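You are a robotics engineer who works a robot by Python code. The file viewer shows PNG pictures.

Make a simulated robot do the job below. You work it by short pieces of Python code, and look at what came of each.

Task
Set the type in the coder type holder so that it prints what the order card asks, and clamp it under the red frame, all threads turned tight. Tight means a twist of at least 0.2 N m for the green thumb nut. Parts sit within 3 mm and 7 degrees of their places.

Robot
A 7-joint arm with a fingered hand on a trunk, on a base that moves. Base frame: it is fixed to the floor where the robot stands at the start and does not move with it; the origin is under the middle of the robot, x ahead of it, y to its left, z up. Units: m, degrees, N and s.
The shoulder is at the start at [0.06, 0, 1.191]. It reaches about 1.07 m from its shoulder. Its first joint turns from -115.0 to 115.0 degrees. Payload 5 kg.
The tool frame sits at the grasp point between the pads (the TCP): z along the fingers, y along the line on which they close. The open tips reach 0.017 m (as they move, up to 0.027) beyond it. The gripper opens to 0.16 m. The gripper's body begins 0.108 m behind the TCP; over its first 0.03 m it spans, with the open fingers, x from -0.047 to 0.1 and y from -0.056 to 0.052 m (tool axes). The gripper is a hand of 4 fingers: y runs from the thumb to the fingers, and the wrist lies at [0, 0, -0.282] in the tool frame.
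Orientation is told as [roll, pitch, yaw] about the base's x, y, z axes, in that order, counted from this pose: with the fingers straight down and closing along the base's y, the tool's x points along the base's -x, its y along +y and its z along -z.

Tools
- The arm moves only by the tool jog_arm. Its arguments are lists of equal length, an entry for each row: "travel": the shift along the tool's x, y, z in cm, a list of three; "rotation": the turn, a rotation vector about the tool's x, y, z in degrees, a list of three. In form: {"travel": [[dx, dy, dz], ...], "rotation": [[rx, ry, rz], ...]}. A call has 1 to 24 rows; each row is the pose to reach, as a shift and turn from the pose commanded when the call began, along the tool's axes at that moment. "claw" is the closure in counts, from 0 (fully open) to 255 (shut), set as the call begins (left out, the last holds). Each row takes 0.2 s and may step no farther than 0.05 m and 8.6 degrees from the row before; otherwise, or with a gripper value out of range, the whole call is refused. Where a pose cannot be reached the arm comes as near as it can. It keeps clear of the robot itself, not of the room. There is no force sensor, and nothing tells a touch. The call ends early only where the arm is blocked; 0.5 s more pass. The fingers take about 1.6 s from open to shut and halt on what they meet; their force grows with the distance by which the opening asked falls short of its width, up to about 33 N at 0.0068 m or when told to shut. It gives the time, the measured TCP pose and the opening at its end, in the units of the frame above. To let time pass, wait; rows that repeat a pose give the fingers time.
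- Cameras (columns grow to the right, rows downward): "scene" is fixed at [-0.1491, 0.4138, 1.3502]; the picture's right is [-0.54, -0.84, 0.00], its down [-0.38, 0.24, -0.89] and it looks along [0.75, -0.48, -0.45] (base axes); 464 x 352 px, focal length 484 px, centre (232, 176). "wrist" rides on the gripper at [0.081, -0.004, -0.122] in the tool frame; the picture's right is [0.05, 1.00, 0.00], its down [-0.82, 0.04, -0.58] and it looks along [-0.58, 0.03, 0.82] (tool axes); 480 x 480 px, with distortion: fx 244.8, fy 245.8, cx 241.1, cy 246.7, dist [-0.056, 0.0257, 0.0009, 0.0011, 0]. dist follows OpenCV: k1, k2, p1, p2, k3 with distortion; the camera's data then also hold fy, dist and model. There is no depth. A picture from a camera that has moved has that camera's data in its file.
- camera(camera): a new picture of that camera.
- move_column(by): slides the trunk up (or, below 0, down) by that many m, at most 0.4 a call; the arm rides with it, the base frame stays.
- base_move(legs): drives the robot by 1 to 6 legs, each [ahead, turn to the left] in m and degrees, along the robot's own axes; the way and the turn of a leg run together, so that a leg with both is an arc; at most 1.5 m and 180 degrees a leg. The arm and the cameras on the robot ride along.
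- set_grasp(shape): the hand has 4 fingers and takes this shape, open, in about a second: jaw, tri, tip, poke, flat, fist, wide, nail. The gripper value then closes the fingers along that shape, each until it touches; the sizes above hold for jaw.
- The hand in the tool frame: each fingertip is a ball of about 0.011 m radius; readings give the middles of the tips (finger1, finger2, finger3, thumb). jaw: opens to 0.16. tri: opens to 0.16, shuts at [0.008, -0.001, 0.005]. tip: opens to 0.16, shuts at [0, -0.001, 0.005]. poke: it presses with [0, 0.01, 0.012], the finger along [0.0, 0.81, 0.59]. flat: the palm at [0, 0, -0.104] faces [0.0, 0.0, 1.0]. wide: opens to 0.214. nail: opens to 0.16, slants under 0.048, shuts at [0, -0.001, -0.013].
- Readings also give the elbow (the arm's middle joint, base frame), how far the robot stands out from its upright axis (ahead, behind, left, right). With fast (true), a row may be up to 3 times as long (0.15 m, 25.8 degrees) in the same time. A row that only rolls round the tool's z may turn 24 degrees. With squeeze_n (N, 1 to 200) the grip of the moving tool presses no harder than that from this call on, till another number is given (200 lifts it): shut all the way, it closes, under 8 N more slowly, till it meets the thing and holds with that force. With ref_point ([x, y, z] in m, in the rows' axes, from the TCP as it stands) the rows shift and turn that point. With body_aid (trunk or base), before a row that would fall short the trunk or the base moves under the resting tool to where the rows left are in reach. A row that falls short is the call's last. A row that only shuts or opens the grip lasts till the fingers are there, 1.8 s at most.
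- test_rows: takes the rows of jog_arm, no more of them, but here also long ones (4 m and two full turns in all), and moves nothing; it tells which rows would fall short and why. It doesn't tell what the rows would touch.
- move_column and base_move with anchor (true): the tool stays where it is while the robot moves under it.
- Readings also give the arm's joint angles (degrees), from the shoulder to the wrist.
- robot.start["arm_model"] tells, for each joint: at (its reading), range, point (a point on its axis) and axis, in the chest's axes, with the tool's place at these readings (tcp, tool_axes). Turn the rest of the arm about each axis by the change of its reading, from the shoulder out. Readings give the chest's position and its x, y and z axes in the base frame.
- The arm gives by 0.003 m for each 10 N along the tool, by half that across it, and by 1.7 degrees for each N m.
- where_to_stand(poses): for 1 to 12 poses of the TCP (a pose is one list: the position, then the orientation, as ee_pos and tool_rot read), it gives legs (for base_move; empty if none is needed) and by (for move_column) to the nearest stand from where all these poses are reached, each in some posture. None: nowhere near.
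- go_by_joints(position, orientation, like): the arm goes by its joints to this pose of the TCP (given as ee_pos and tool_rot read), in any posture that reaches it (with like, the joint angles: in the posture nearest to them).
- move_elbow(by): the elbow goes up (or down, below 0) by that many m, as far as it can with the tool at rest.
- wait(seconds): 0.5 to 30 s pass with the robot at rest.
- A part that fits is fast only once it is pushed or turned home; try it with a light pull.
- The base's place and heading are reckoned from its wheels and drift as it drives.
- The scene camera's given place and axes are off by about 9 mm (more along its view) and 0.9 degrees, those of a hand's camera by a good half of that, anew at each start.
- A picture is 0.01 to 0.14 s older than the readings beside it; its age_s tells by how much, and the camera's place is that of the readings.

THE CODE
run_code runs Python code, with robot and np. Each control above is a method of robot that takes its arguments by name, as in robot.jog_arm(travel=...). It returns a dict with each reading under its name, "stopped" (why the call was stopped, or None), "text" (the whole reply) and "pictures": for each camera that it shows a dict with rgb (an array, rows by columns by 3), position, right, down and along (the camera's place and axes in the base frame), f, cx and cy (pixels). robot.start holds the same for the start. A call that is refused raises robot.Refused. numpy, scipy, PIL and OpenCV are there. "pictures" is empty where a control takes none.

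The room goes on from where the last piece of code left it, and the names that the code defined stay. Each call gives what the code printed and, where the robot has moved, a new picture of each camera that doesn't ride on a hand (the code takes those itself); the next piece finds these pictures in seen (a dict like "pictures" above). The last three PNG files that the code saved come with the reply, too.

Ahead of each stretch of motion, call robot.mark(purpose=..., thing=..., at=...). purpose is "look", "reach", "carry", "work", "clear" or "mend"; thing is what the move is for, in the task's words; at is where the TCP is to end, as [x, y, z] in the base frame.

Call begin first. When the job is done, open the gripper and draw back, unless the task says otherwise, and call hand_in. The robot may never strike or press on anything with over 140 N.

Request:
begin()

```text
The code runs in /workdir/runs/start0.
clock: 0.0
ee_pos: [0.3412, -0.3098, 1.147]
tool_rot: [0.0, 0.0, 0.0]
gripper_width: 0.1601
shape: jaw
fingertips: [[0.0307, 0.0884, 0.0066], [-0.0004, 0.0894, 0.0067], [-0.0299, 0.0899, 0.0068], [0.0004, -0.0924, 0.0039]]
joint angles: [65.1, 2.0, 17.6, 115.9, -21.1, 73.4, -157.6]
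elbow: [0.0945, -0.0396, 1.5757]
trunk travel left (down, up): [-0.8, 0.19]
robot x, y, heading: [-0.0032, -0.0031, 0.0]
stands out: [0.404, 0.302, 0.345, 0.418]
chest position: [0.0004, -0.0007, 1.1916]
chest axes: [[1.0, 0.0, 0.0], [0.0, 1.0, 0.0], [0.0, 0.0, 1.0]]
at 0 s; pictures: scene
```

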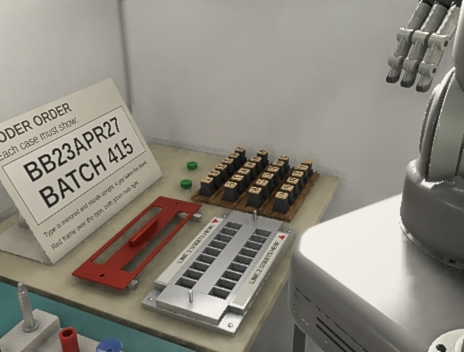

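```python
from PIL import Image
import cv2, json
print(robot.start.keys())
for k,v in robot.start.items():
    if k not in ('pictures','text'): print(k,v)
p=robot.start['pictures']['scene']
print({k:v for k,v in p.items() if k!='rgb'})
Image.fromarray(p['rgb']).resize((464*3,352*3),Image.LANCZOS).save('s0.png')
r=robot.camera(camera='wrist')
print(r['text'])
w=r['pictures']['wrist']
print({k:v for k,v in w.items() if k!='rgb'})
Image.fromarray(w['rgb']).resize((960,960),Image.LANCZOS).save('w0.png')
```

```text
dict_keys(['stopped', 'text', 'clock', 'ee_pos', 'tool_rot', 'gripper_width', 'shape', 'fingertips', 'joint angles', 'elbow', 'trunk travel left (down, up)', 'robot x, y, heading', 'stands out', 'chest position', 'chest axes', 'pictures', 'arm_model'])
stopped None
clock 0.0
ee_pos [0.3412, -0.3098, 1.147]
tool_rot [0.0, 0.0, 0.0]
gripper_width 0.1601
shape jaw
fingertips [[0.0307, 0.0884, 0.0066], [-0.0004, 0.0894, 0.0067], [-0.0299, 0.0899, 0.0068], [0.0004, -0.0924, 0.0039]]
joint angles [65.1, 2.0, 17.6, 115.9, -21.1, 73.4, -157.6]
elbow [0.0945, -0.0396, 1.5757]
trunk travel left (down, up) [-0.8, 0.19]
robot x, y, heading [-0.0032, -0.0031, 0.0]
stands out [0.404, 0.302, 0.345, 0.418]
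chest position [0.0004, -0.0007, 1.1916]
chest axes [[1.0, 0.0, 0.0], [0.0, 1.0, 0.0], [0.0, 0.0, 1.0]]
arm_model {'at': [65.1, 1.96, 17.62, 115.86, -21.11, 73.35, -157.62], 'range': [[-112.0, 112.0], [-18.0, 155.0], [-147.0, 147.0], [2.0, 147.0], [-164.0, 164.0], [-164.0, 164.0], [-172.0, 172.0]], 'point': [[0.06, 0.0, -0.0999], [0.06, 0.0, 0.0001], [0.0616, -0.0036, 0.1161], [0.0923, -0.0411, 0.3854], [0.1801, -0.1366, 0.3619], [0.3409, -0.3102, 0.2376], [0.3409, -0.3102, 0.1676]], 'axis': [[0.0, 0.0, -1.0], [0.9071, 0.421, 0.0], [0.0144, -0.031, 0.9994], [0.7372, 0.6756, 0.0103], [0.6016, -0.6493, -0.4652], [0.8005, 0.3299, -0.5003], [-0.0002, 0.0001, -1.0]], 'slides': [False, False, False, False, False, False, False], 'tcp': [0.3409, -0.3101, -0.0442], 'tool_axes': [[-1.0, -0.0002, 0.0002], [-0.0002, 1.0, 0.0001], [-0.0002, 0.0001, -1.0]]}
{'position': array([-0.1491,  0.4138,  1.3502]), 'right': array([-0.5367, -0.8437,  0.    ]), 'down': array([-0.3792,  0.2412, -0.8933]), 'along': array([ 0.7537, -0.4795, -0.4495]), 'f': 483.6, 'cx': 232.0, 'cy': 176.0, 'age_s': 0.089}
taken
{'position': array([ 0.2599, -0.3145,  1.2691]), 'right': array([-0.0525,  0.9987,  0.    ]), 'down': array([0.815 , 0.0428, 0.5778]), 'along': array([ 0.577 ,  0.0304, -0.8162]), 'f': 244.8, 'cx': 241.1, 'cy': 246.7, 'fy': 245.8, 'dist': array([-0.056 ,  0.0257,  0.0009,  0.0011,  0.    ]), 'model': 'radial', 'age_s': 0.03}
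at 0 s; pictures: s0.png, w0.png
```

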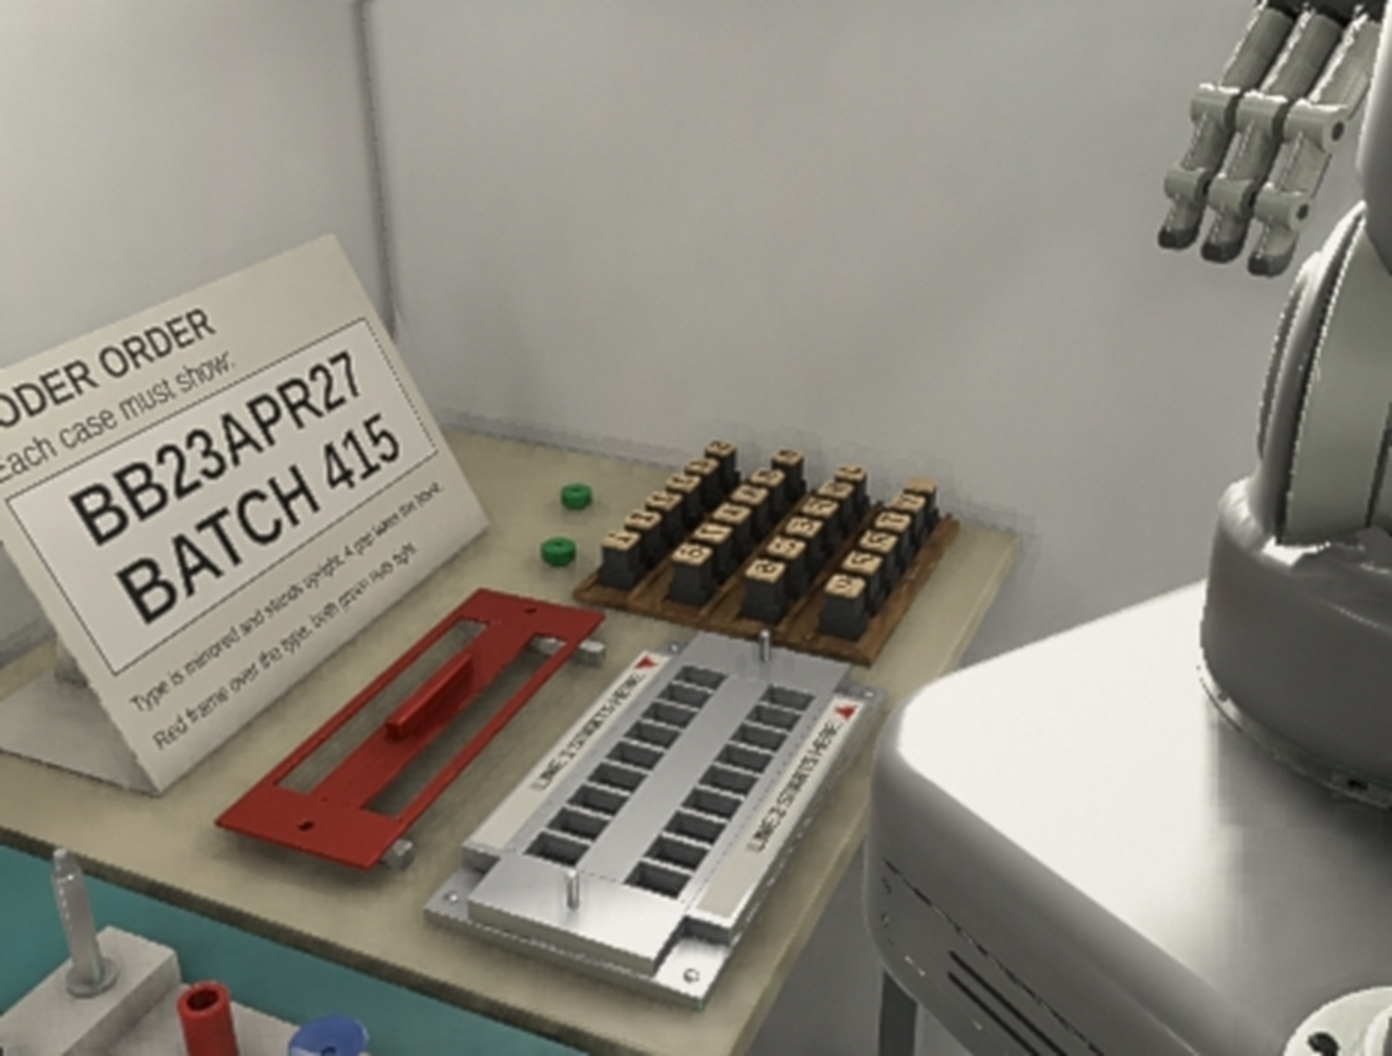

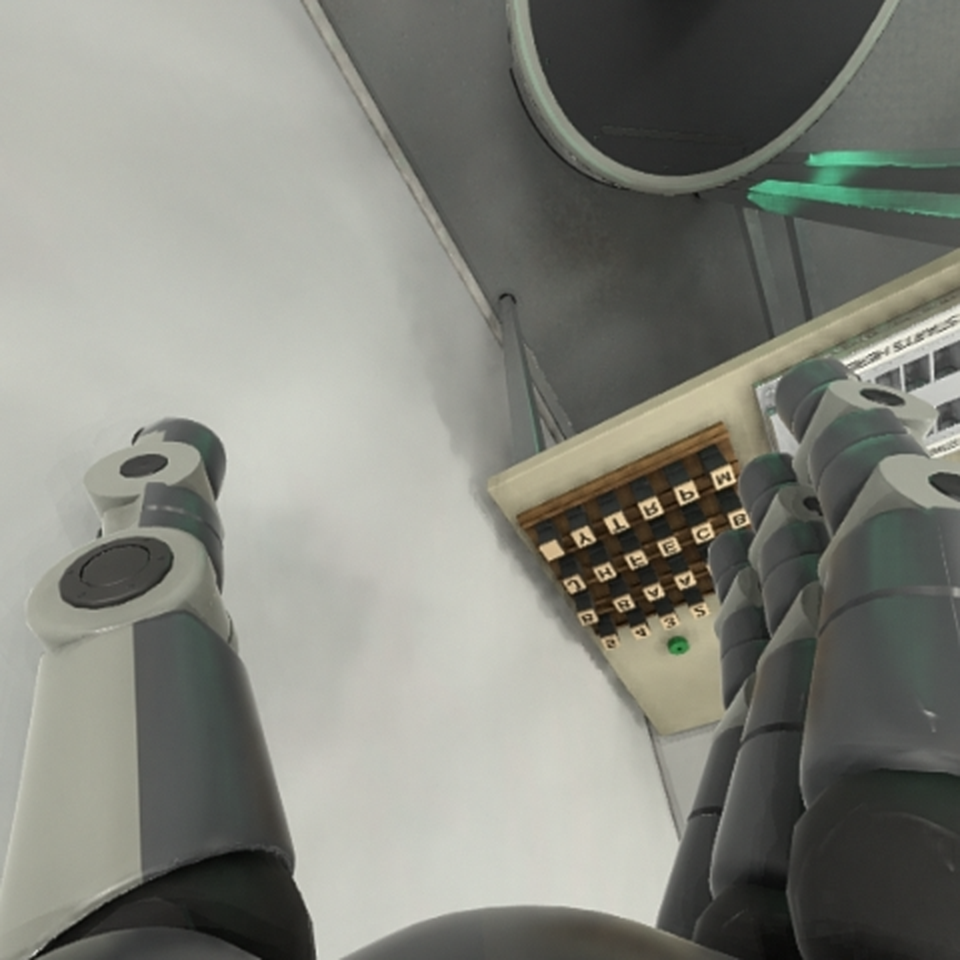

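```python
from scipy.spatial.transform import Rotation as Rot
def ray(p,u,v):
    if 'dist' in p:
        K=np.array([[p['f'],0,p['cx']],[0,p['fy'],p['cy']],[0,0,1]])
        x,y=cv2.undistortPointsIter(np.array([[[u,v]]],float),K,np.array(p['dist'],float),None,None,(3,50,1e-9))[0,0]
    else:
        x,y=(u-p['cx'])/p['f'],(v-p['cy'])/p['f']
    d=x*np.array(p['right'])+y*np.array(p['down'])+np.array(p['along'])
    return np.array(p['position'],float),d/np.linalg.norm(d)
def onz(p,u,v,z):
    o,d=ray(p,u,v); return o+d*(z-o[2])/d[2]
def tri(obs):
    A=np.zeros((3,3));b=np.zeros(3);R=[]
    for p,u,v in obs:
        o,d=ray(p,u,v);M=np.eye(3)-np.outer(d,d);A+=M;b+=M@o;R.append((o,M))
    X=np.linalg.solve(A,b)
    return X,[float(np.linalg.norm(M@(X-o))) for o,M in R]
def proj(p,X):
    X=np.atleast_2d(X)-p['position']
    x=X@p['right'];y=X@p['down'];z=X@p['along'];x=x/z;y=y/z
    if 'dist' in p:
        k1,k2,p1,p2,k3=p['dist'];r2=x*x+y*y;s=1+k1*r2+k2*r2*r2
        x,y=x*s+2*p1*x*y+p2*(r2+2*x*x),y*s+p1*(r2+2*y*y)+2*p2*x*y
        return np.c_[x*p['f']+p['cx'],y*p['fy']+p['cy']]
    return np.c_[x*p['f']+p['cx'],y*p['f']+p['cy']]
np.set_printoptions(precision=4,suppress=True,linewidth=160)
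S0=p;W0=w
for n,a,b in [('corner',(1017,537),(490,487)),('nutfar',(576,493),(679,646)),('blank',(920,486),(551,550)),('M',(845,585),(723,477)),('rackc',(869,658),(722,424))]:
    print(n,tri([(S0,a[0]/3,a[1]/3),(W0,b[0]/2,b[1]/2)]))
def crop(p,box,s,name):
    im=Image.fromarray(p['rgb']).crop(box);im=im.resize((im.width*s,im.height*s),Image.BICUBIC);im.save(name)
crop(S0,(130,190,310,345),7,'a.png')
crop(W0,(235,195,395,345),7,'b.png')
crop(S0,(0,70,170,280),6,'c.png')
```

```text
corner (array([ 0.5302, -0.2941,  0.8671]), [0.005050205767411554, 0.005050205767411492])
nutfar (array([ 0.7462, -0.0444,  0.8817]), [0.005551524798031986, 0.005551524798032162])
blank (array([ 0.5713, -0.2326,  0.9089]), [0.005800504475387349, 0.005800504475387318])
M (array([ 0.4786, -0.0929,  0.9109]), [0.004981161059518315, 0.00498116105951857])
rackc (array([ 0.4464, -0.0892,  0.8742]), [0.004203601608223482, 0.0042036016082235474])
at 0 s; pictures: a.png, b.png, c.png
```

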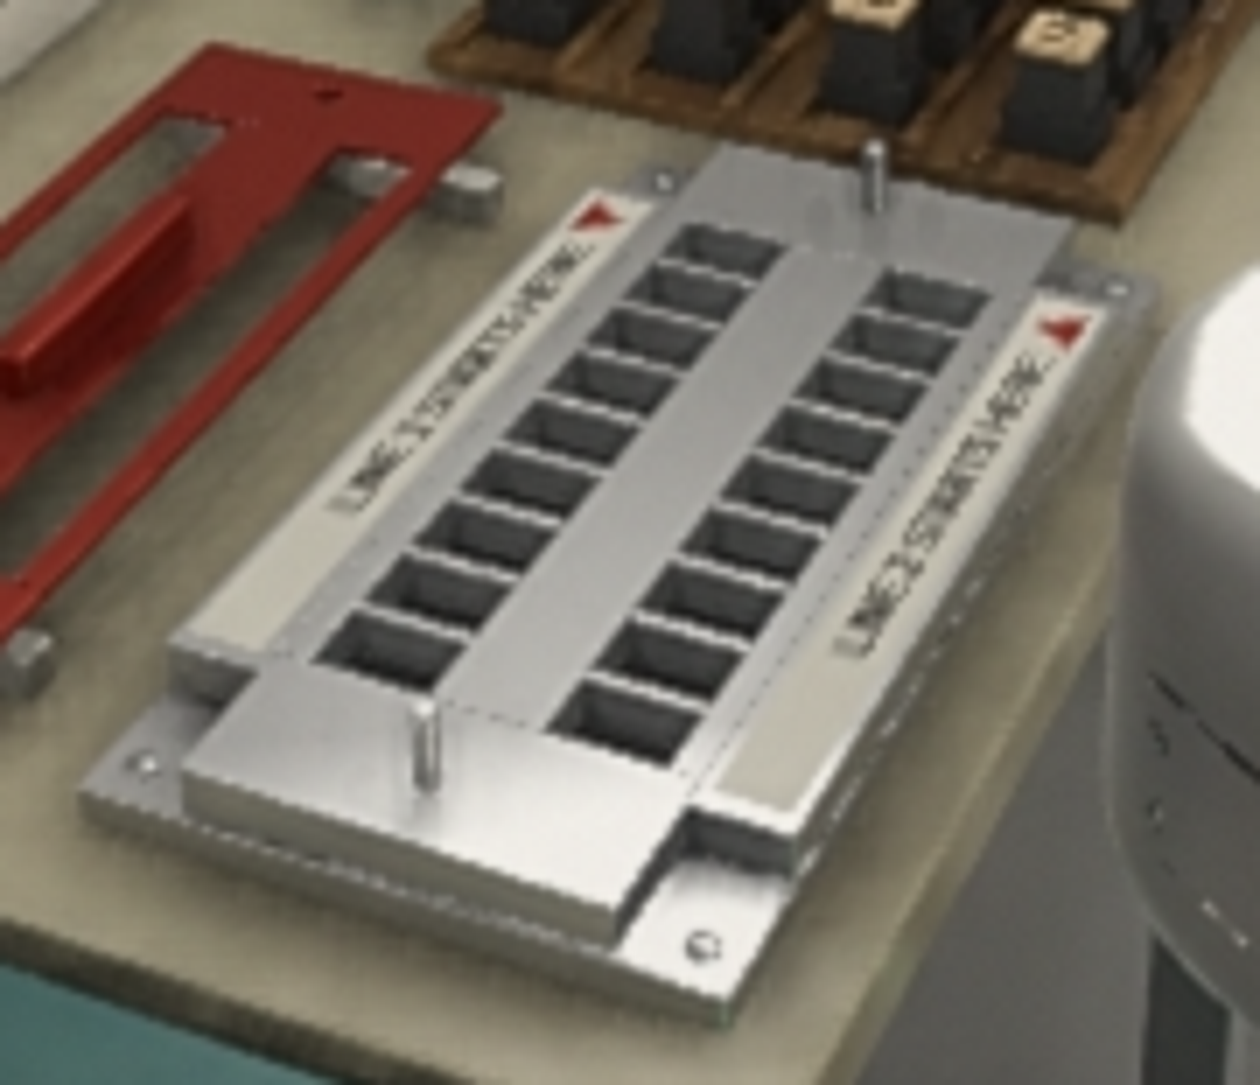

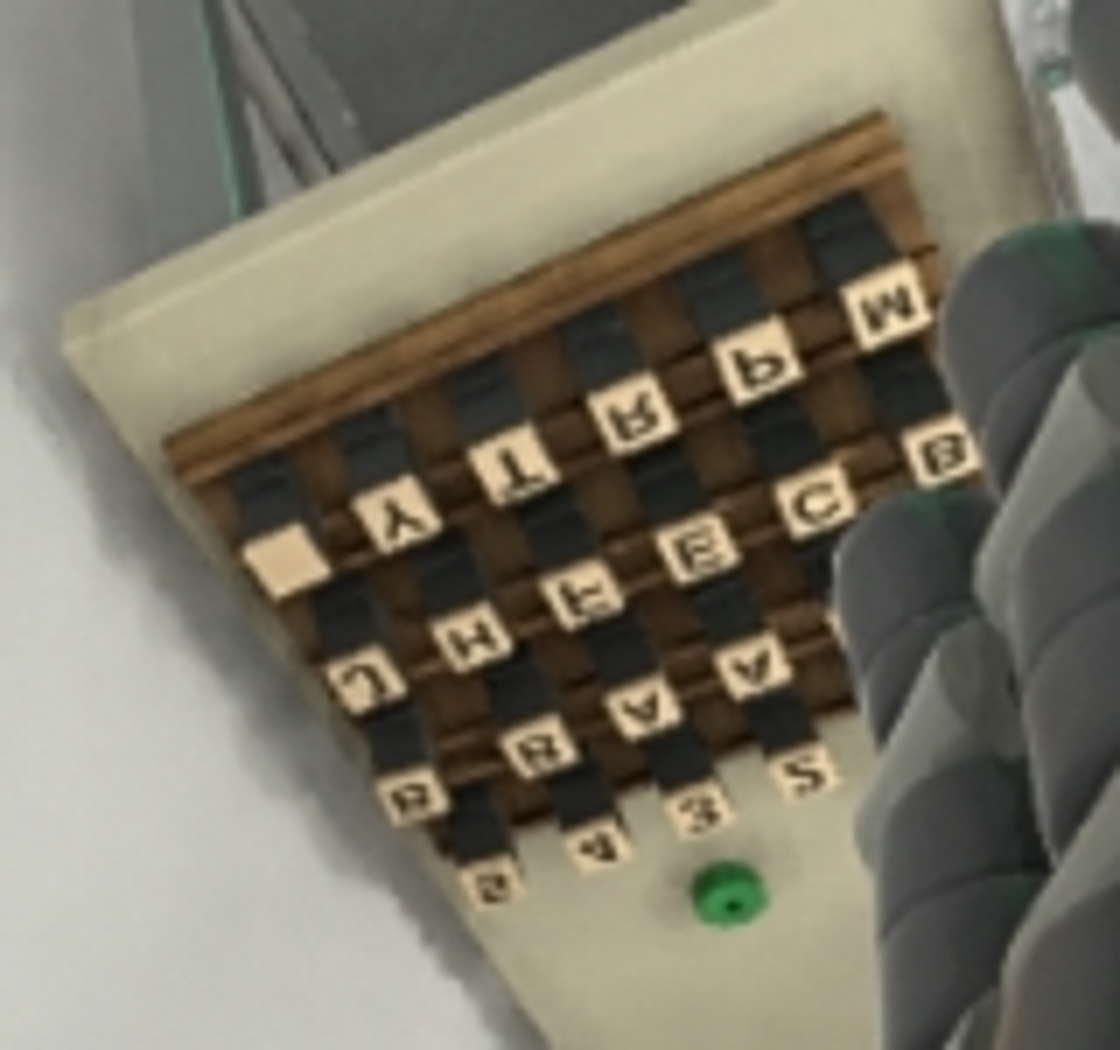

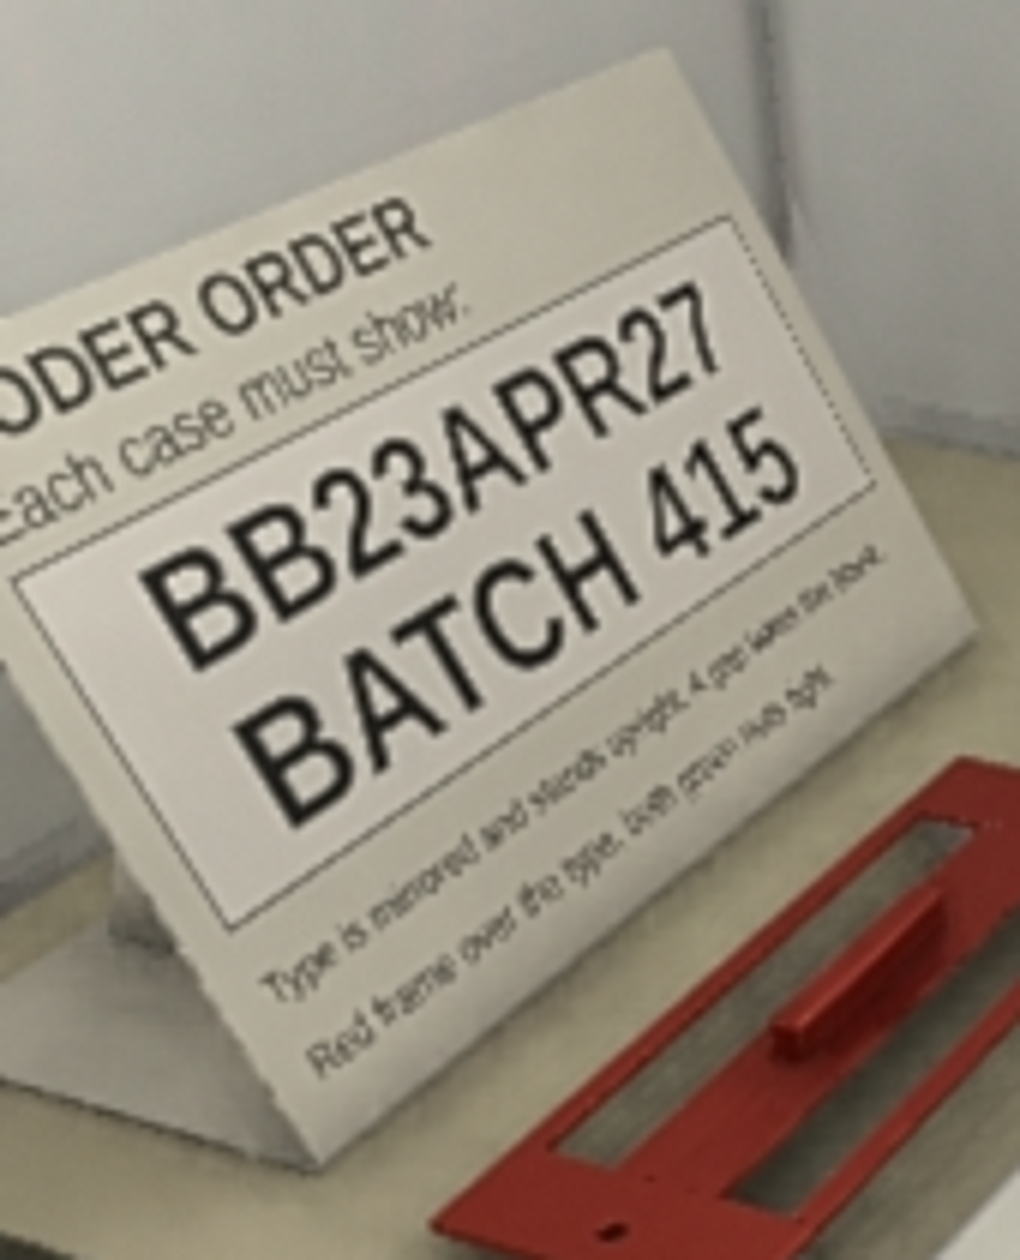

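```python
def ortho(p,z,c,ang,hw,hh,res,name=None,grid=None):
    # picture up = direction ang (deg), right = ang-90
    a=np.radians(ang);up=np.array([np.cos(a),np.sin(a),0]);rt=np.array([np.sin(a),-np.cos(a),0])
    nw,nh=int(round(2*hw/res)),int(round(2*hh/res))
    U,V=np.meshgrid((np.arange(nw)+.5)*res-hw,hh-(np.arange(nh)+.5)*res)
    X=np.array([c[0],c[1],z])+U[...,None]*rt+V[...,None]*up
    uv=proj(p,X.reshape(-1,3)).reshape(nh,nw,2).astype(np.float32)
    im=cv2.remap(p['rgb'],uv[...,0],uv[...,1],cv2.INTER_CUBIC)
    if name: Image.fromarray(im).save(name)
    return im
ortho(S0,0.875,(0.5,0.05),0,0.45,0.4,0.0008,'a.png')
for n,u,v,z in [('hTL',725,145,.89),('hTR',1075,220,.89),('hBL',185,765,.89),('hBR',615,910,.89),('stud far',875,212,.89),('stud near',427,790,.89),('L1p1',727,246,.89),('L1p9',390,650,.89),('L2p1',928,295,.89),('L2p9',625,720,.89)]:
    print(n,onz(S0,130+u/7,190+v/7,z))
for n,u,v,z in [('nut1',576,493,.88),('nut2',558,548,.88),('fr',480,590,.885),('fr',605,612,.885),('fr',217,822,.885),('fr',370,866,.885),('card',160,792,.87),('card',490,527,.87),('tabc',1017,537,.87),('tabe',740,1056,.87)]:
    print(n,onz(S0,u/3,v/3,z))
```

```text
hTL [ 0.5003 -0.0028  0.89  ]
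hTR [ 0.421 -0.058  0.89 ]
hBL [0.3544 0.2193 0.89  ]
hBR [0.2731 0.1675 0.89  ]
stud far [ 0.4515 -0.0172  0.89  ]
stud near [0.3218 0.1818 0.89  ]
L1p1 [0.4583 0.0235 0.89  ]
L1p9 [0.364 0.168 0.89 ]
L2p1 [ 0.413  -0.0062  0.89  ]
L2p9 [0.3186 0.1378 0.89  ]
nut1 [ 0.7378 -0.0428  0.88  ]
nut2 [0.6649 0.0107 0.88  ]
fr [0.6306 0.0861 0.885 ]
fr [0.5613 0.0308 0.885 ]
fr [0.481  0.3016 0.885 ]
fr [0.4069 0.2485 0.885 ]
card [0.5437 0.3166 0.87  ]
card [0.739  0.0288 0.87  ]
tabc [ 0.5185 -0.2876  0.87  ]
tabe [0.2225 0.1551 0.87  ]
at 0 s; pictures: a.png
```

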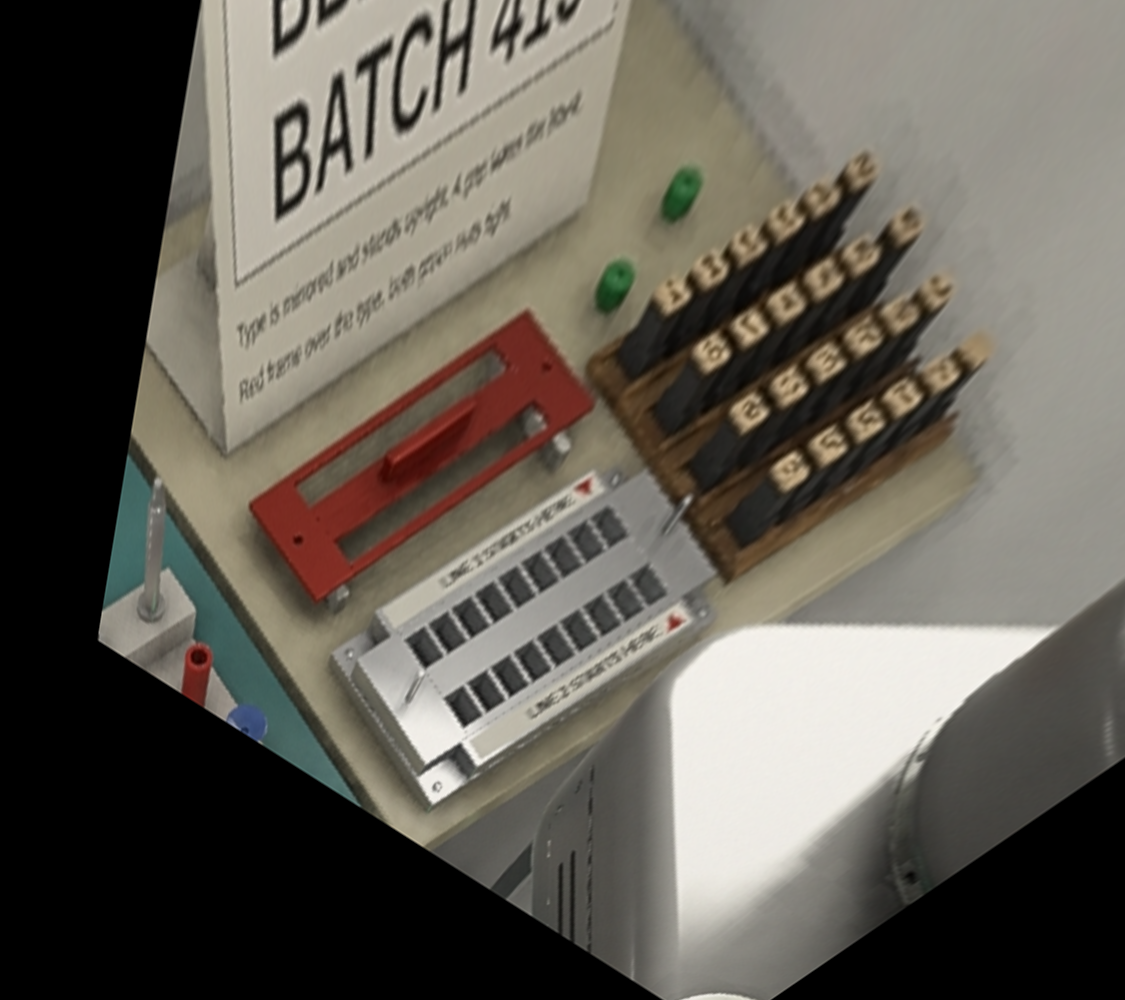

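```python
ANG=33.3
def T(X):
    a=np.radians(ANG);X=np.asarray(X,float)
    return np.stack([X[...,0]*np.cos(a)+X[...,1]*np.sin(a),-X[...,0]*np.sin(a)+X[...,1]*np.cos(a),X[...,2]],-1)
def B(X):
    a=-np.radians(ANG);X=np.asarray(X,float)
    return np.stack([X[...,0]*np.cos(a)+X[...,1]*np.sin(a),-X[...,0]*np.sin(a)+X[...,1]*np.cos(a),X[...,2]],-1)
crop(W0,(130,0,330,240),5,'a.png')
crop(W0,(230,220,400,440),5,'b.png')
for z in (0,0.05,0.08,0.1):
  for u,v in [(302,0),(400,170),(497,335),(318,0),(500,322)]:
    print(z,T(onz(W0,u/2,v/2,z)))
print('table',T(onz(W0,245,244,.87)),T(onz(W0,328,366,.87)))
print('corner',[T(tri([(S0,365/3,0),(W0,u/2,v/2)])[0]) for u,v in [(650,730),(680,830)]])
print('TCP',T(robot.start['ee_pos']))
print(T(onz(S0,1017/3,537/3,.87)),T(onz(S0,450/3,430/3,.87)))
```

```text
0 [-0.3369 -0.579   0.    ]
0 [-0.0214 -0.5771  0.    ]
0 [ 0.4058 -0.5721  0.    ]
0 [-0.3216 -0.5528  0.    ]
0 [ 0.3805 -0.5491  0.    ]
0.05 [-0.3218 -0.5721  0.05  ]
0.05 [-0.0188 -0.5703  0.05  ]
0.05 [ 0.3916 -0.5655  0.05  ]
0.05 [-0.3072 -0.547   0.05  ]
0.05 [ 0.3673 -0.5434  0.05  ]
0.08 [-0.3128 -0.568   0.08  ]
0.08 [-0.0172 -0.5663  0.08  ]
0.08 [ 0.3831 -0.5616  0.08  ]
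0.08 [-0.2985 -0.5435  0.08  ]
0.08 [ 0.3594 -0.54    0.08  ]
0.1 [-0.3068 -0.5653  0.1   ]
0.1 [-0.0162 -0.5636  0.1   ]
0.1 [ 0.3774 -0.559   0.1   ]
0.1 [-0.2928 -0.5412  0.1   ]
0.1 [ 0.3541 -0.5378  0.1   ]
table [ 0.2868 -0.5381  0.87  ] [ 0.8163 -0.5431  0.87  ]
corner [array([ 0.6711, -0.4752,  1.1021]), array([ 0.7608, -0.521 ,  1.1257])]
TCP [ 0.1151 -0.4463  1.147 ]
[ 0.2754 -0.5251  0.87  ] [ 0.7612 -0.5257  0.87  ]
at 0 s; pictures: a.png, b.png
```

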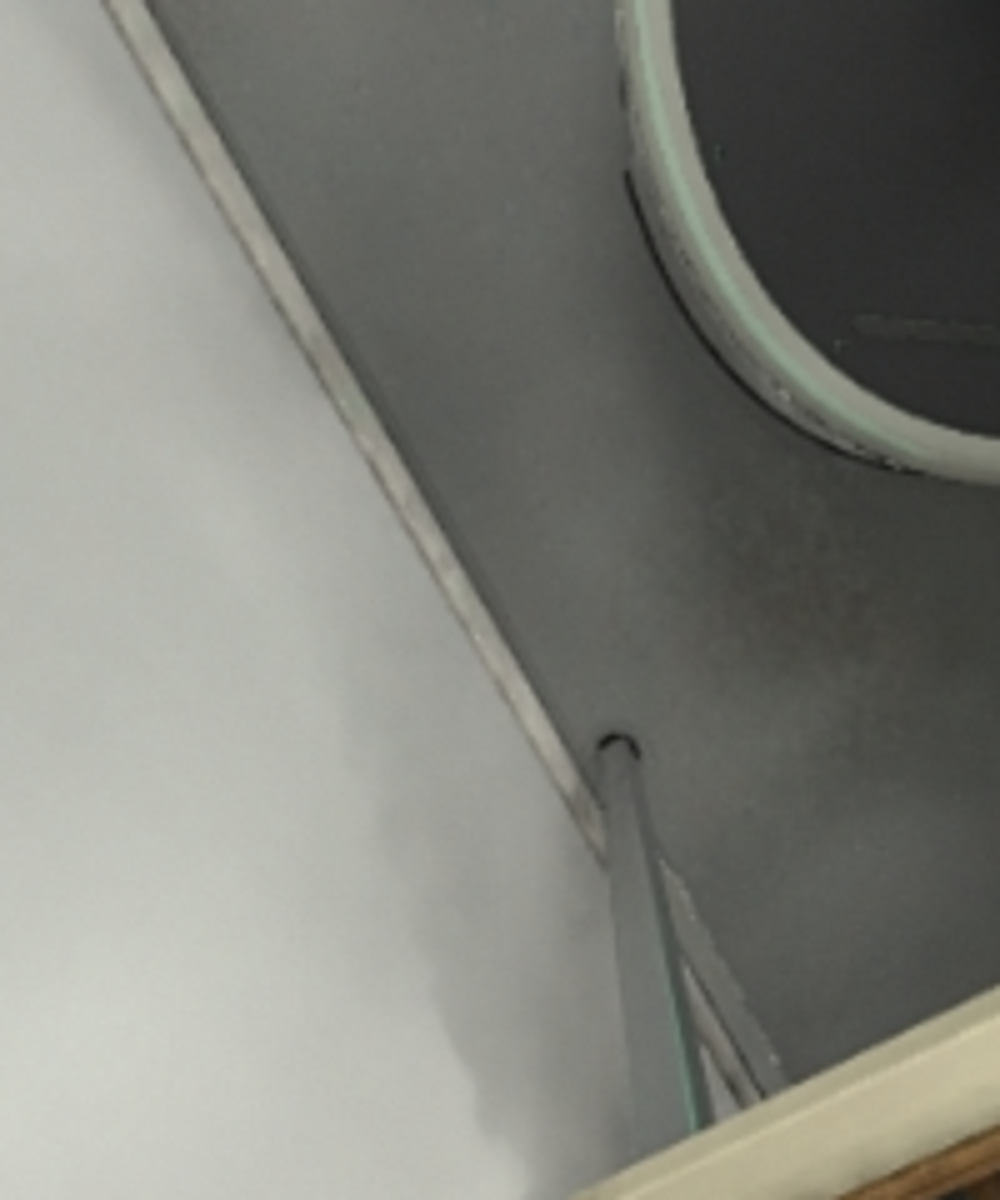

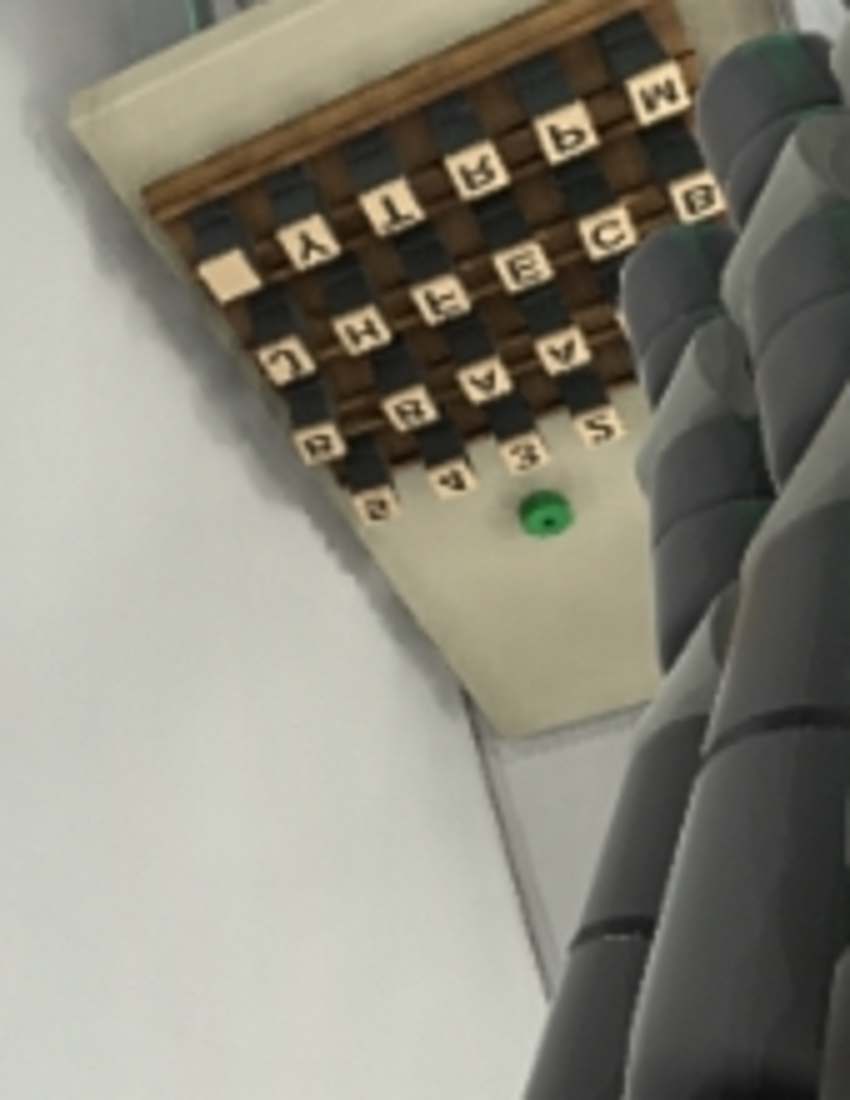

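```python
R0=np.diag([-1.,1,-1])
def RfromRPY(rpy): return Rot.from_euler('xyz',rpy,degrees=True).as_matrix()@R0
def RT(yaw=0,lean=0,tilt=0):
    # yaw relative to 'fingers toward table-forward'; lean>0: wrist toward table-left ; tilt>0: wrist toward the robot
    return Rot.from_euler('z',ANG,degrees=True).as_matrix()@Rot.from_euler('y',-tilt,degrees=True).as_matrix()@Rot.from_euler('x',-lean,degrees=True).as_matrix()@Rot.from_euler('z',yaw-90,degrees=True).as_matrix()@R0
class St: pass
st=St(); st.p=np.array([0.3412,-0.3100,1.147]); st.R=R0.copy(); st.last=robot.start; st.log=[]
PICS=[]
def rows_for(poses):
    tr=[(st.R.T@(p-st.p)*100).tolist() for p,R in poses]
    ro=[np.degrees(Rot.from_matrix(st.R.T@R).as_rotvec()).tolist() for p,R in poses]
    return tr,ro
def show(r):
    print('t',r['clock'],'T',T(r['ee_pos']),'cmd',T(st.p),'rot',r['tool_rot'],'w',r['gripper_width'],'stop',r['stopped'])
def send(poses,quiet=False,**kw):
    tr,ro=rows_for(poses)
    r=robot.jog_arm(travel=tr,rotation=ro,**kw)
    st.p,st.R=poses[-1][0].copy(),poses[-1][1].copy(); st.last=r
    st.log.append((st.p.copy(),st.R.copy(),{k:v for k,v in r.items() if k!='pictures'}))
    if not quiet: show(r)
    if r['stopped']: print('STOPPED',r['text'])
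    return r
def snap(tag):
    w=robot.camera(camera='wrist')['pictures']['wrist']
    w['tag']=tag; w['ee']=np.array(st.last['ee_pos']); w['rpy']=np.array(st.last['tool_rot']); w['tips']=np.array(st.last['fingertips']); w['width']=st.last['gripper_width']; w['cp']=st.p.copy(); w['cR']=st.R.copy()
    PICS.append(w); return w
W0.update(tag='start',ee=np.array(robot.start['ee_pos']),rpy=np.array(robot.start['tool_rot']),tips=np.array(robot.start['fingertips']),width=.16,cp=st.p.copy(),cR=st.R.copy()); PICS.append(W0)
robot.mark(purpose='reach',thing='type B',at=B([0.40,-0.342,0.905]).tolist())
r=robot.set_grasp(shape='tip'); st.last=r; print(r['text'])
w=snap('tipopen'); Image.fromarray(w['rgb']).resize((960,960),Image.LANCZOS).save('a.png')
for P,R in [([0.40,-0.33,1.0],RT()),([0.5,-0.51,0.905],RT(0,10)),([0.35,-0.51,0.905],RT(0,10)),([0.34,-0.06,0.905],RT(0,0))]:
    tr,ro=rows_for([(B(P),R)]); print(robot.test_rows(travel=tr,rotation=ro)['text'])
print(T(RT(0,10)[:,2]),T(RT(0,0)[:,0]),T(RT(0,0)[:,1]))
```

```text
clock: 0.9
ee_pos: [0.3412, -0.3098, 1.147]
tool_rot: [0.0, 0.0, 0.0]
gripper_width: 0.1601
shape: tip
fingertips: [[0.0304, 0.1242, -0.0138], [-0.0004, 0.0894, 0.0067], [-0.03, 0.1243, -0.0138], [-0.0002, -0.093, 0.0043]]
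joint angles: [65.1, 2.0, 17.6, 115.9, -21.1, 73.4, -157.6]
elbow: [0.0945, -0.0396, 1.5757]
trunk travel left (down, up): [-0.8, 0.19]
robot x, y, heading: [-0.0032, -0.0031, 0.0]
stands out: [0.404, 0.302, 0.345, 0.419]
chest position: [0.0004, -0.0007, 1.1916]
chest axes: [[1.0, 0.0, 0.0], [0.0, 1.0, 0.0], [0.0, 0.0, 1.0]]
every row is in reach
fingertips at the last pose, as now bent (base frame): [[0.602, 0.037, 1.014], [0.59, -0.007, 0.993], [0.635, -0.013, 1.014], [0.437, -0.107, 0.996]]
every row is in reach
fingertips at the last pose, as now bent (base frame): [[0.784, -0.057, 0.913], [0.773, -0.103, 0.898], [0.816, -0.106, 0.924], [0.62, -0.204, 0.901]]
every row is in reach
fingertips at the last pose, as now bent (base frame): [[0.658, -0.139, 0.913], [0.648, -0.186, 0.898], [0.691, -0.189, 0.924], [0.495, -0.286, 0.901]]
would fall short: row 1 (row 1: joint 4 at its end (1 is at the shoulder); short by 0.242 m and 27.0 degrees; the last pose is in reach with the trunk moved by -0.1 m; with body_aid the robot looks for a place from which the rows are in reach)
fingertips at the last pose, as now bent (base frame): [[0.404, 0.23, 0.919], [0.392, 0.186, 0.898], [0.437, 0.179, 0.919], [0.239, 0.085, 0.901]]
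[ 0.     -0.1736 -0.9848] [-0.  1.  0.] [1. 0. 0.]
at 1 s; pictures: scene, a.png
```

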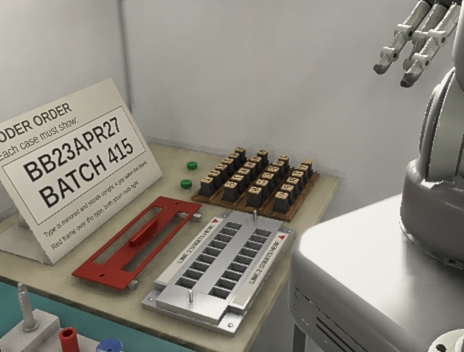

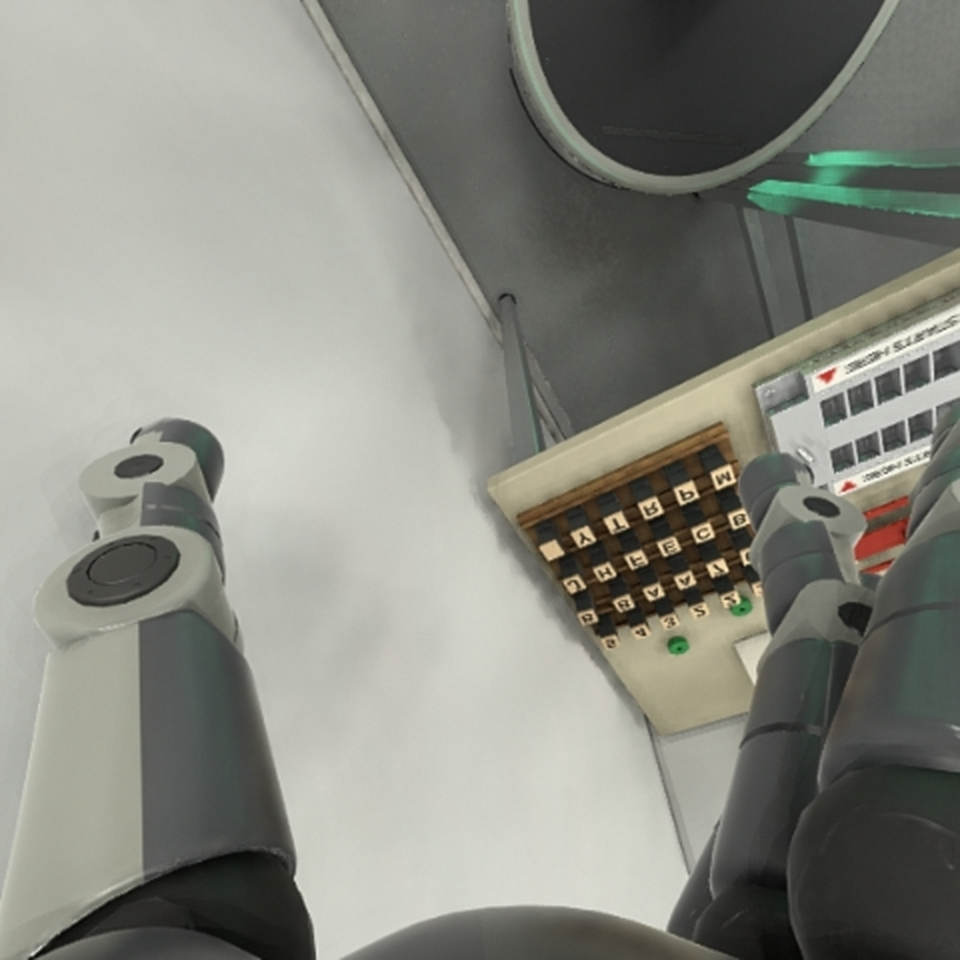

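```python
AM=robot.start['arm_model']
q0=np.array(AM['at']);PT=np.array(AM['point']);AX=np.array(AM['axis']);AX/=np.linalg.norm(AX,axis=1)[:,None]
def fk(q,chest=(0,0,1.1916)):
    R=np.eye(3);t=np.zeros(3);pts=[]
    for i in range(7):
        pts.append(R@PT[i]+t+chest)
        Ri=Rot.from_rotvec(AX[i]*np.radians(q[i]-q0[i])).as_matrix()
        t=R@(PT[i]-Ri@PT[i])+t;R=R@Ri
    return R@np.array(AM['tcp'])+t+chest,R@np.array(AM['tool_axes']).T,np.array(pts)
from scipy.optimize import least_squares
RG=np.array(AM['range'])
def ik(p,R,qi,ch):
    def f(q):
        a,b,_=fk(q,(0,0,ch));return np.r_[(a-p)*100,Rot.from_matrix(b@R.T).as_rotvec()*30,(q-qi)*1e-3]
    s=least_squares(f,np.clip(qi,RG[:,0]+.1,RG[:,1]-.1),bounds=(RG[:,0],RG[:,1]));return s.x,np.linalg.norm(s.fun[:6])
for ch in (1.19,1.38,1.07,1.0):
    print('chest',ch);q=q0.copy()
    for P,R in [([0.40,-0.33,1.0],RT()),([0.5,-0.51,0.905],RT(0,10)),([0.35,-0.51,0.905],RT(0,10)),([0.34,-0.23,0.905],RT(0,0)),([0.34,-0.06,0.905],RT(0,0)),([0.34,-0.06,0.96],RT(0,10)),([0.37,-0.025,0.91],RT(0,0)),([0.37,-0.025,0.97],RT(0,0)),([0.6,-0.44,0.88],RT(0,0))]:
        q,e=ik(B(P),R,q,ch);print(P,np.round(q),round(e,2),T(fk(q,(0,0,ch))[2][3]))
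for z in (1.0,1.03,1.06,1.09):
    print(z,[ (onz(S0,u/3,v/3,z).round(3),T(onz(S0,u/3,v/3,z)).round(3)) for u,v in [(900,735),(1200,585)]])
```

```text
chest 1.19
[0.4, -0.33, 1.0] [ 19.  19.  13. 118. -20.  50. -48.] 0.0 [ 0.1587 -0.1568  1.5423]
[0.5, -0.51, 0.905] [ 13.  47.   4.  87. -28.  47. -44.] 0.0 [ 0.2657 -0.2554  1.4252]
[0.35, -0.51, 0.905] [ 25.  36.   4. 108. -26.  33. -49.] 0.0 [ 0.1895 -0.2538  1.4782]
[0.34, -0.23, 0.905] [ 11.  21.  11. 138. -17.  25. -31.] 0.0 [ 0.1786 -0.1491  1.5382]
[0.34, -0.06, 0.905] [-11.  17.  18. 147. -22.  21.   5.] 0.47 [ 0.1912 -0.0781  1.5496]
[0.34, -0.06, 0.96] [-13.   7.  25. 147. -35.  36.  19.] 0.22 [ 0.132  -0.0454  1.57  ]
[0.37, -0.025, 0.91] [ -9.  19.  27. 143. -30.  25.  18.] 0.0 [ 0.2018 -0.0818  1.5448]
[0.37, -0.025, 0.97] [ -4.   8.  32. 142. -17.  36.   0.] 0.0 [ 0.136  -0.0574  1.5685]
[0.6, -0.44, 0.88] [ 12.  58.  16.  70. -34.  63. -44.] 0.0 [ 0.3016 -0.2749  1.3615]
chest 1.38
[0.4, -0.33, 1.0] [ -3.  43. -12. 118.  17.  24. -67.] 0.0 [ 0.3001 -0.1858  1.6358]
[0.5, -0.51, 0.905] [ -2.  70. -19.  79.  12.  32. -63.] 0.0 [ 0.365  -0.2383  1.4796]
[0.35, -0.51, 0.905] [ 13.  61. -11. 101.  13.  14. -70.] 0.0 [ 0.2928 -0.2938  1.5358]
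[0.34, -0.23, 0.905] [  3.  53.   2. 130.  25.  -4. -58.] 0.0 [ 0.32   -0.2276  1.5813]
[0.34, -0.06, 0.905] [-15.  54.  11. 139.  41. -18. -43.] 0.0 [ 0.3728 -0.1299  1.5742]
[0.34, -0.06, 0.96] [-41.  44.  -3. 143.  57. -11. -46.] 0.0 [0.3437 0.0053 1.6322]
[0.37, -0.025, 0.91] [-25.  53.   9. 135.  48. -12. -44.] 0.0 [ 0.3788 -0.0757  1.5835]
[0.37, -0.025, 0.97] [-34.  41.   1. 139.  47.  -1. -46.] 0.0 [ 0.3346 -0.03    1.6452]
[0.6, -0.44, 0.88] [ -7.  80. -20.  59.  14.  53. -64.] 0.0 [ 0.3912 -0.217   1.4123]
chest 1.07
[0.4, -0.33, 1.0] [ 31.  10.  27. 111. -25.  70. -55.] 0.0 [ 0.1097 -0.1173  1.445 ]
[0.5, -0.51, 0.905] [ 21.  38.  16.  84. -39.  63. -47.] 0.0 [ 0.2144 -0.246   1.3508]
[0.35, -0.51, 0.905] [ 35.  25.  16. 106. -32.  50. -54.] 0.0 [ 0.1345 -0.2144  1.4035]
[0.34, -0.23, 0.905] [ 26.   3.  26. 135. -15.  48. -45.] 0.0 [ 0.0944 -0.0742  1.4542]
[0.34, -0.06, 0.905] [ 14.  -7.  41. 144.  -6.  48. -25.] 0.0 [ 0.058  -0.0033  1.4577]
[0.34, -0.06, 0.96] [ 13. -17.  45. 141. -13.  59. -20.] 0.0 [0.0112 0.0494 1.4481]
[0.37, -0.025, 0.91] [ 13.  -3.  47. 140. -10.  49. -14.] 0.0 [ 0.0778 -0.02    1.4577]
[0.37, -0.025, 0.97] [ 11. -11.  42. 136.  -7.  62. -25.] 0.0 [0.0341 0.019  1.4551]
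[0.6, -0.44, 0.88] [ 13.  49.  17.  68. -35.  76. -50.] 0.0 [ 0.2786 -0.2528  1.2952]
chest 1.0
[0.4, -0.33, 1.0] [ 36.   6.  31. 105. -27.  83. -61.] 0.0 [ 0.0963 -0.0974  1.3808]
[0.5, -0.51, 0.905] [ 25.  35.  22.  80. -43.  73. -51.] 0.0 [ 0.195  -0.2376  1.2973]
[0.35, -0.51, 0.905] [ 39.  20.  21. 102. -33.  61. -60.] 0.0 [ 0.1158 -0.1902  1.3496]
[0.34, -0.23, 0.905] [ 30.  -5.  28. 131. -14.  63. -54.] 0.0 [ 0.0677 -0.0268  1.3885]
[0.34, -0.06, 0.905] [ 18. -18.  40. 139.  -4.  65. -38.] 0.0 [0.013  0.0536 1.3774]
[0.34, -0.06, 0.96] [-20. -18.  15. 134. -27.  75. -17.] 0.0 [-0.0285 -0.0043  1.3798]
[0.37, -0.025, 0.91] [-21.  -9.  13. 135. -15.  64. -19.] 0.0 [ 0.0271 -0.0187  1.388 ]
[0.37, -0.025, 0.97] [-21. -14.  12. 129. -18.  76. -24.] 0.0 [-0.0018 -0.0131  1.3849]
[0.6, -0.44, 0.88] [  5.  44.   4.  64. -27.  85. -60.] 0.0 [ 0.2857 -0.2168  1.2488]
1.0 [(array([0.23 , 0.072, 1.   ]), array([ 0.231, -0.066,  1.   ])), (array([ 0.25 , -0.138,  1.   ]), array([ 0.133, -0.252,  1.   ]))]
1.03 [(array([0.197, 0.101, 1.03 ]), array([ 0.22 , -0.024,  1.03 ])), (array([ 0.216, -0.09 ,  1.03 ]), array([ 0.131, -0.194,  1.03 ]))]
1.06 [(array([0.165, 0.13 , 1.06 ]), array([0.209, 0.018, 1.06 ])), (array([ 0.182, -0.043,  1.06 ]), array([ 0.128, -0.136,  1.06 ]))]
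1.09 [(array([0.132, 0.16 , 1.09 ]), array([0.198, 0.061, 1.09 ])), (array([0.147, 0.004, 1.09 ]), array([ 0.125, -0.078,  1.09 ]))]
at 1 s; pictures: none, as the robot has not moved
```

```python
from scipy.spatial.transform import Slerp
def path(way,vmax=0.04,wmax=7.5,nmin=2,ease=True,rnd=0.0):
    """way: list of (pT(base), R); smooth rows through the waypoints from the commanded pose"""
    P=[st.p]+[np.asarray(w[0],float) for w in way];Rs=[st.R]+[w[1] for w in way]
    c=[0]
    for i in range(1,len(P)):
        a=np.degrees(Rot.from_matrix(Rs[i-1].T@Rs[i]).magnitude())
        c.append(c[-1]+max(np.linalg.norm(P[i]-P[i-1])/vmax,a/wmax,1e-6))
    c=np.array(c);L=c[-1]
    n=max(nmin,int(np.ceil(L+(1.0 if ease else 0))))
    wts=np.ones(n)
    if ease and n>=3: wts[0]=.55;wts[-1]=.45
    s=np.minimum(np.cumsum(wts)/wts.sum()*L,L)
    sl=Slerp(c,Rot.from_matrix(np.array(Rs)));P=np.array(P)
    return [(np.array([np.interp(x,c,P[:,k]) for k in range(3)]),sl(x).as_matrix()) for x in s]
def big(w,name='a.png',s=2): Image.fromarray(w['rgb']).resize((w['rgb'].shape[1]*s,w['rgb'].shape[0]*s),Image.LANCZOS).save(name)
r=robot.move_column(by=-0.13); st.last=r; st.p=st.p+[0,0,-0.13]; print(r['text'])
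w=snap('low'); big(w,'a.png')
ps=path([(B([0.19,-0.38,1.017]),RT(45)),(B([0.385,-0.27,1.0]),RT())])
tr,ro=rows_for(ps); print(len(ps),robot.test_rows(travel=tr,rotation=ro)['text'])
```

```text
clock: 3.0
ee_pos: [0.3413, -0.3095, 1.0174]
tool_rot: [0.0, 0.0, 0.0]
gripper_width: 0.1601
shape: tip
fingertips: [[0.0304, 0.1242, -0.0138], [-0.0001, 0.0906, 0.0057], [-0.03, 0.1243, -0.0138], [-0.0002, -0.093, 0.0043]]
joint angles: [64.3, 1.9, 16.8, 115.8, -21.1, 73.5, -157.7]
elbow: [0.0929, -0.0415, 1.4458]
trunk travel left (down, up): [-0.67, 0.32]
robot x, y, heading: [-0.0032, -0.0031, 0.0]
stands out: [0.405, 0.302, 0.345, 0.419]
chest position: [0.0, -0.0008, 1.0604]
chest axes: [[1.0, 0.0, -0.0001], [0.0, 1.0, 0.0001], [0.0001, -0.0001, 1.0]]
10 every row is in reach
fingertips at the last pose, as now bent (base frame): [[0.557, 0.079, 1.014], [0.545, 0.035, 0.994], [0.59, 0.029, 1.014], [0.392, -0.066, 0.996]]
at 3 s; pictures: scene, a.png
```

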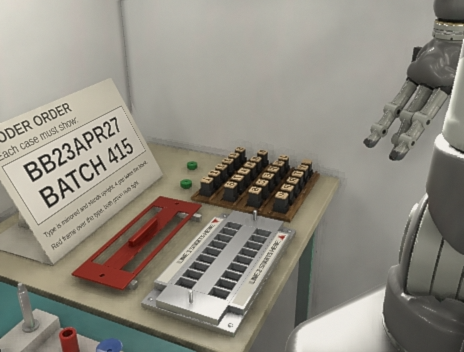

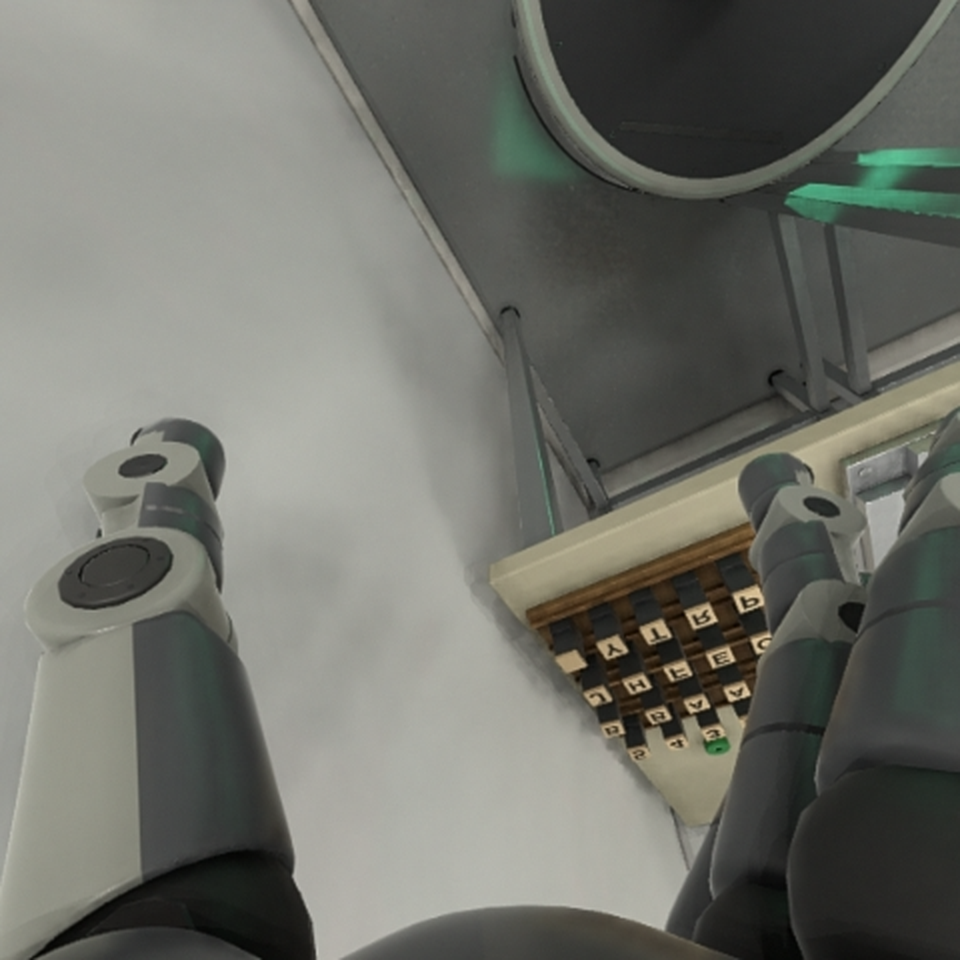

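```python
ps=path([(B([0.20,-0.37,1.017]),RT(42)),(B([0.41,-0.25,0.985]),RT())])
r=send(ps); print(r['text'])
w=snap('over1'); big(w,'a.png',3)
```

```text
t 5.5 T [ 0.4094 -0.2497  0.9841] cmd [ 0.41  -0.25   0.985] rot [-0.1, -0.2, -56.8] w 0.1601 stop None
clock: 5.5
ee_pos: [0.4793, 0.0161, 0.9841]
tool_rot: [-0.1, -0.2, -56.8]
gripper_width: 0.1601
shape: tip
fingertips: [[0.0304, 0.1242, -0.0138], [-0.0001, 0.0906, 0.0057], [-0.03, 0.1243, -0.0138], [-0.0002, -0.093, 0.0043]]
joint angles: [41.8, 5.8, 46.2, 118.3, -23.8, 68.0, -44.8]
elbow: [0.1278, -0.0225, 1.4427]
joints allow a turn about the tool's z of: [220.0, -150.0]
trunk travel left (down, up): [-0.67, 0.32]
robot x, y, heading: [-0.0032, -0.0031, 0.0]
stands out: [0.617, 0.302, 0.345, 0.345]
chest position: [-0.0002, -0.0005, 1.06]
chest axes: [[1.0, 0.0, 0.0001], [0.0, 1.0, -0.0002], [-0.0001, 0.0002, 1.0]]
at 5 s; pictures: scene, a.png
```

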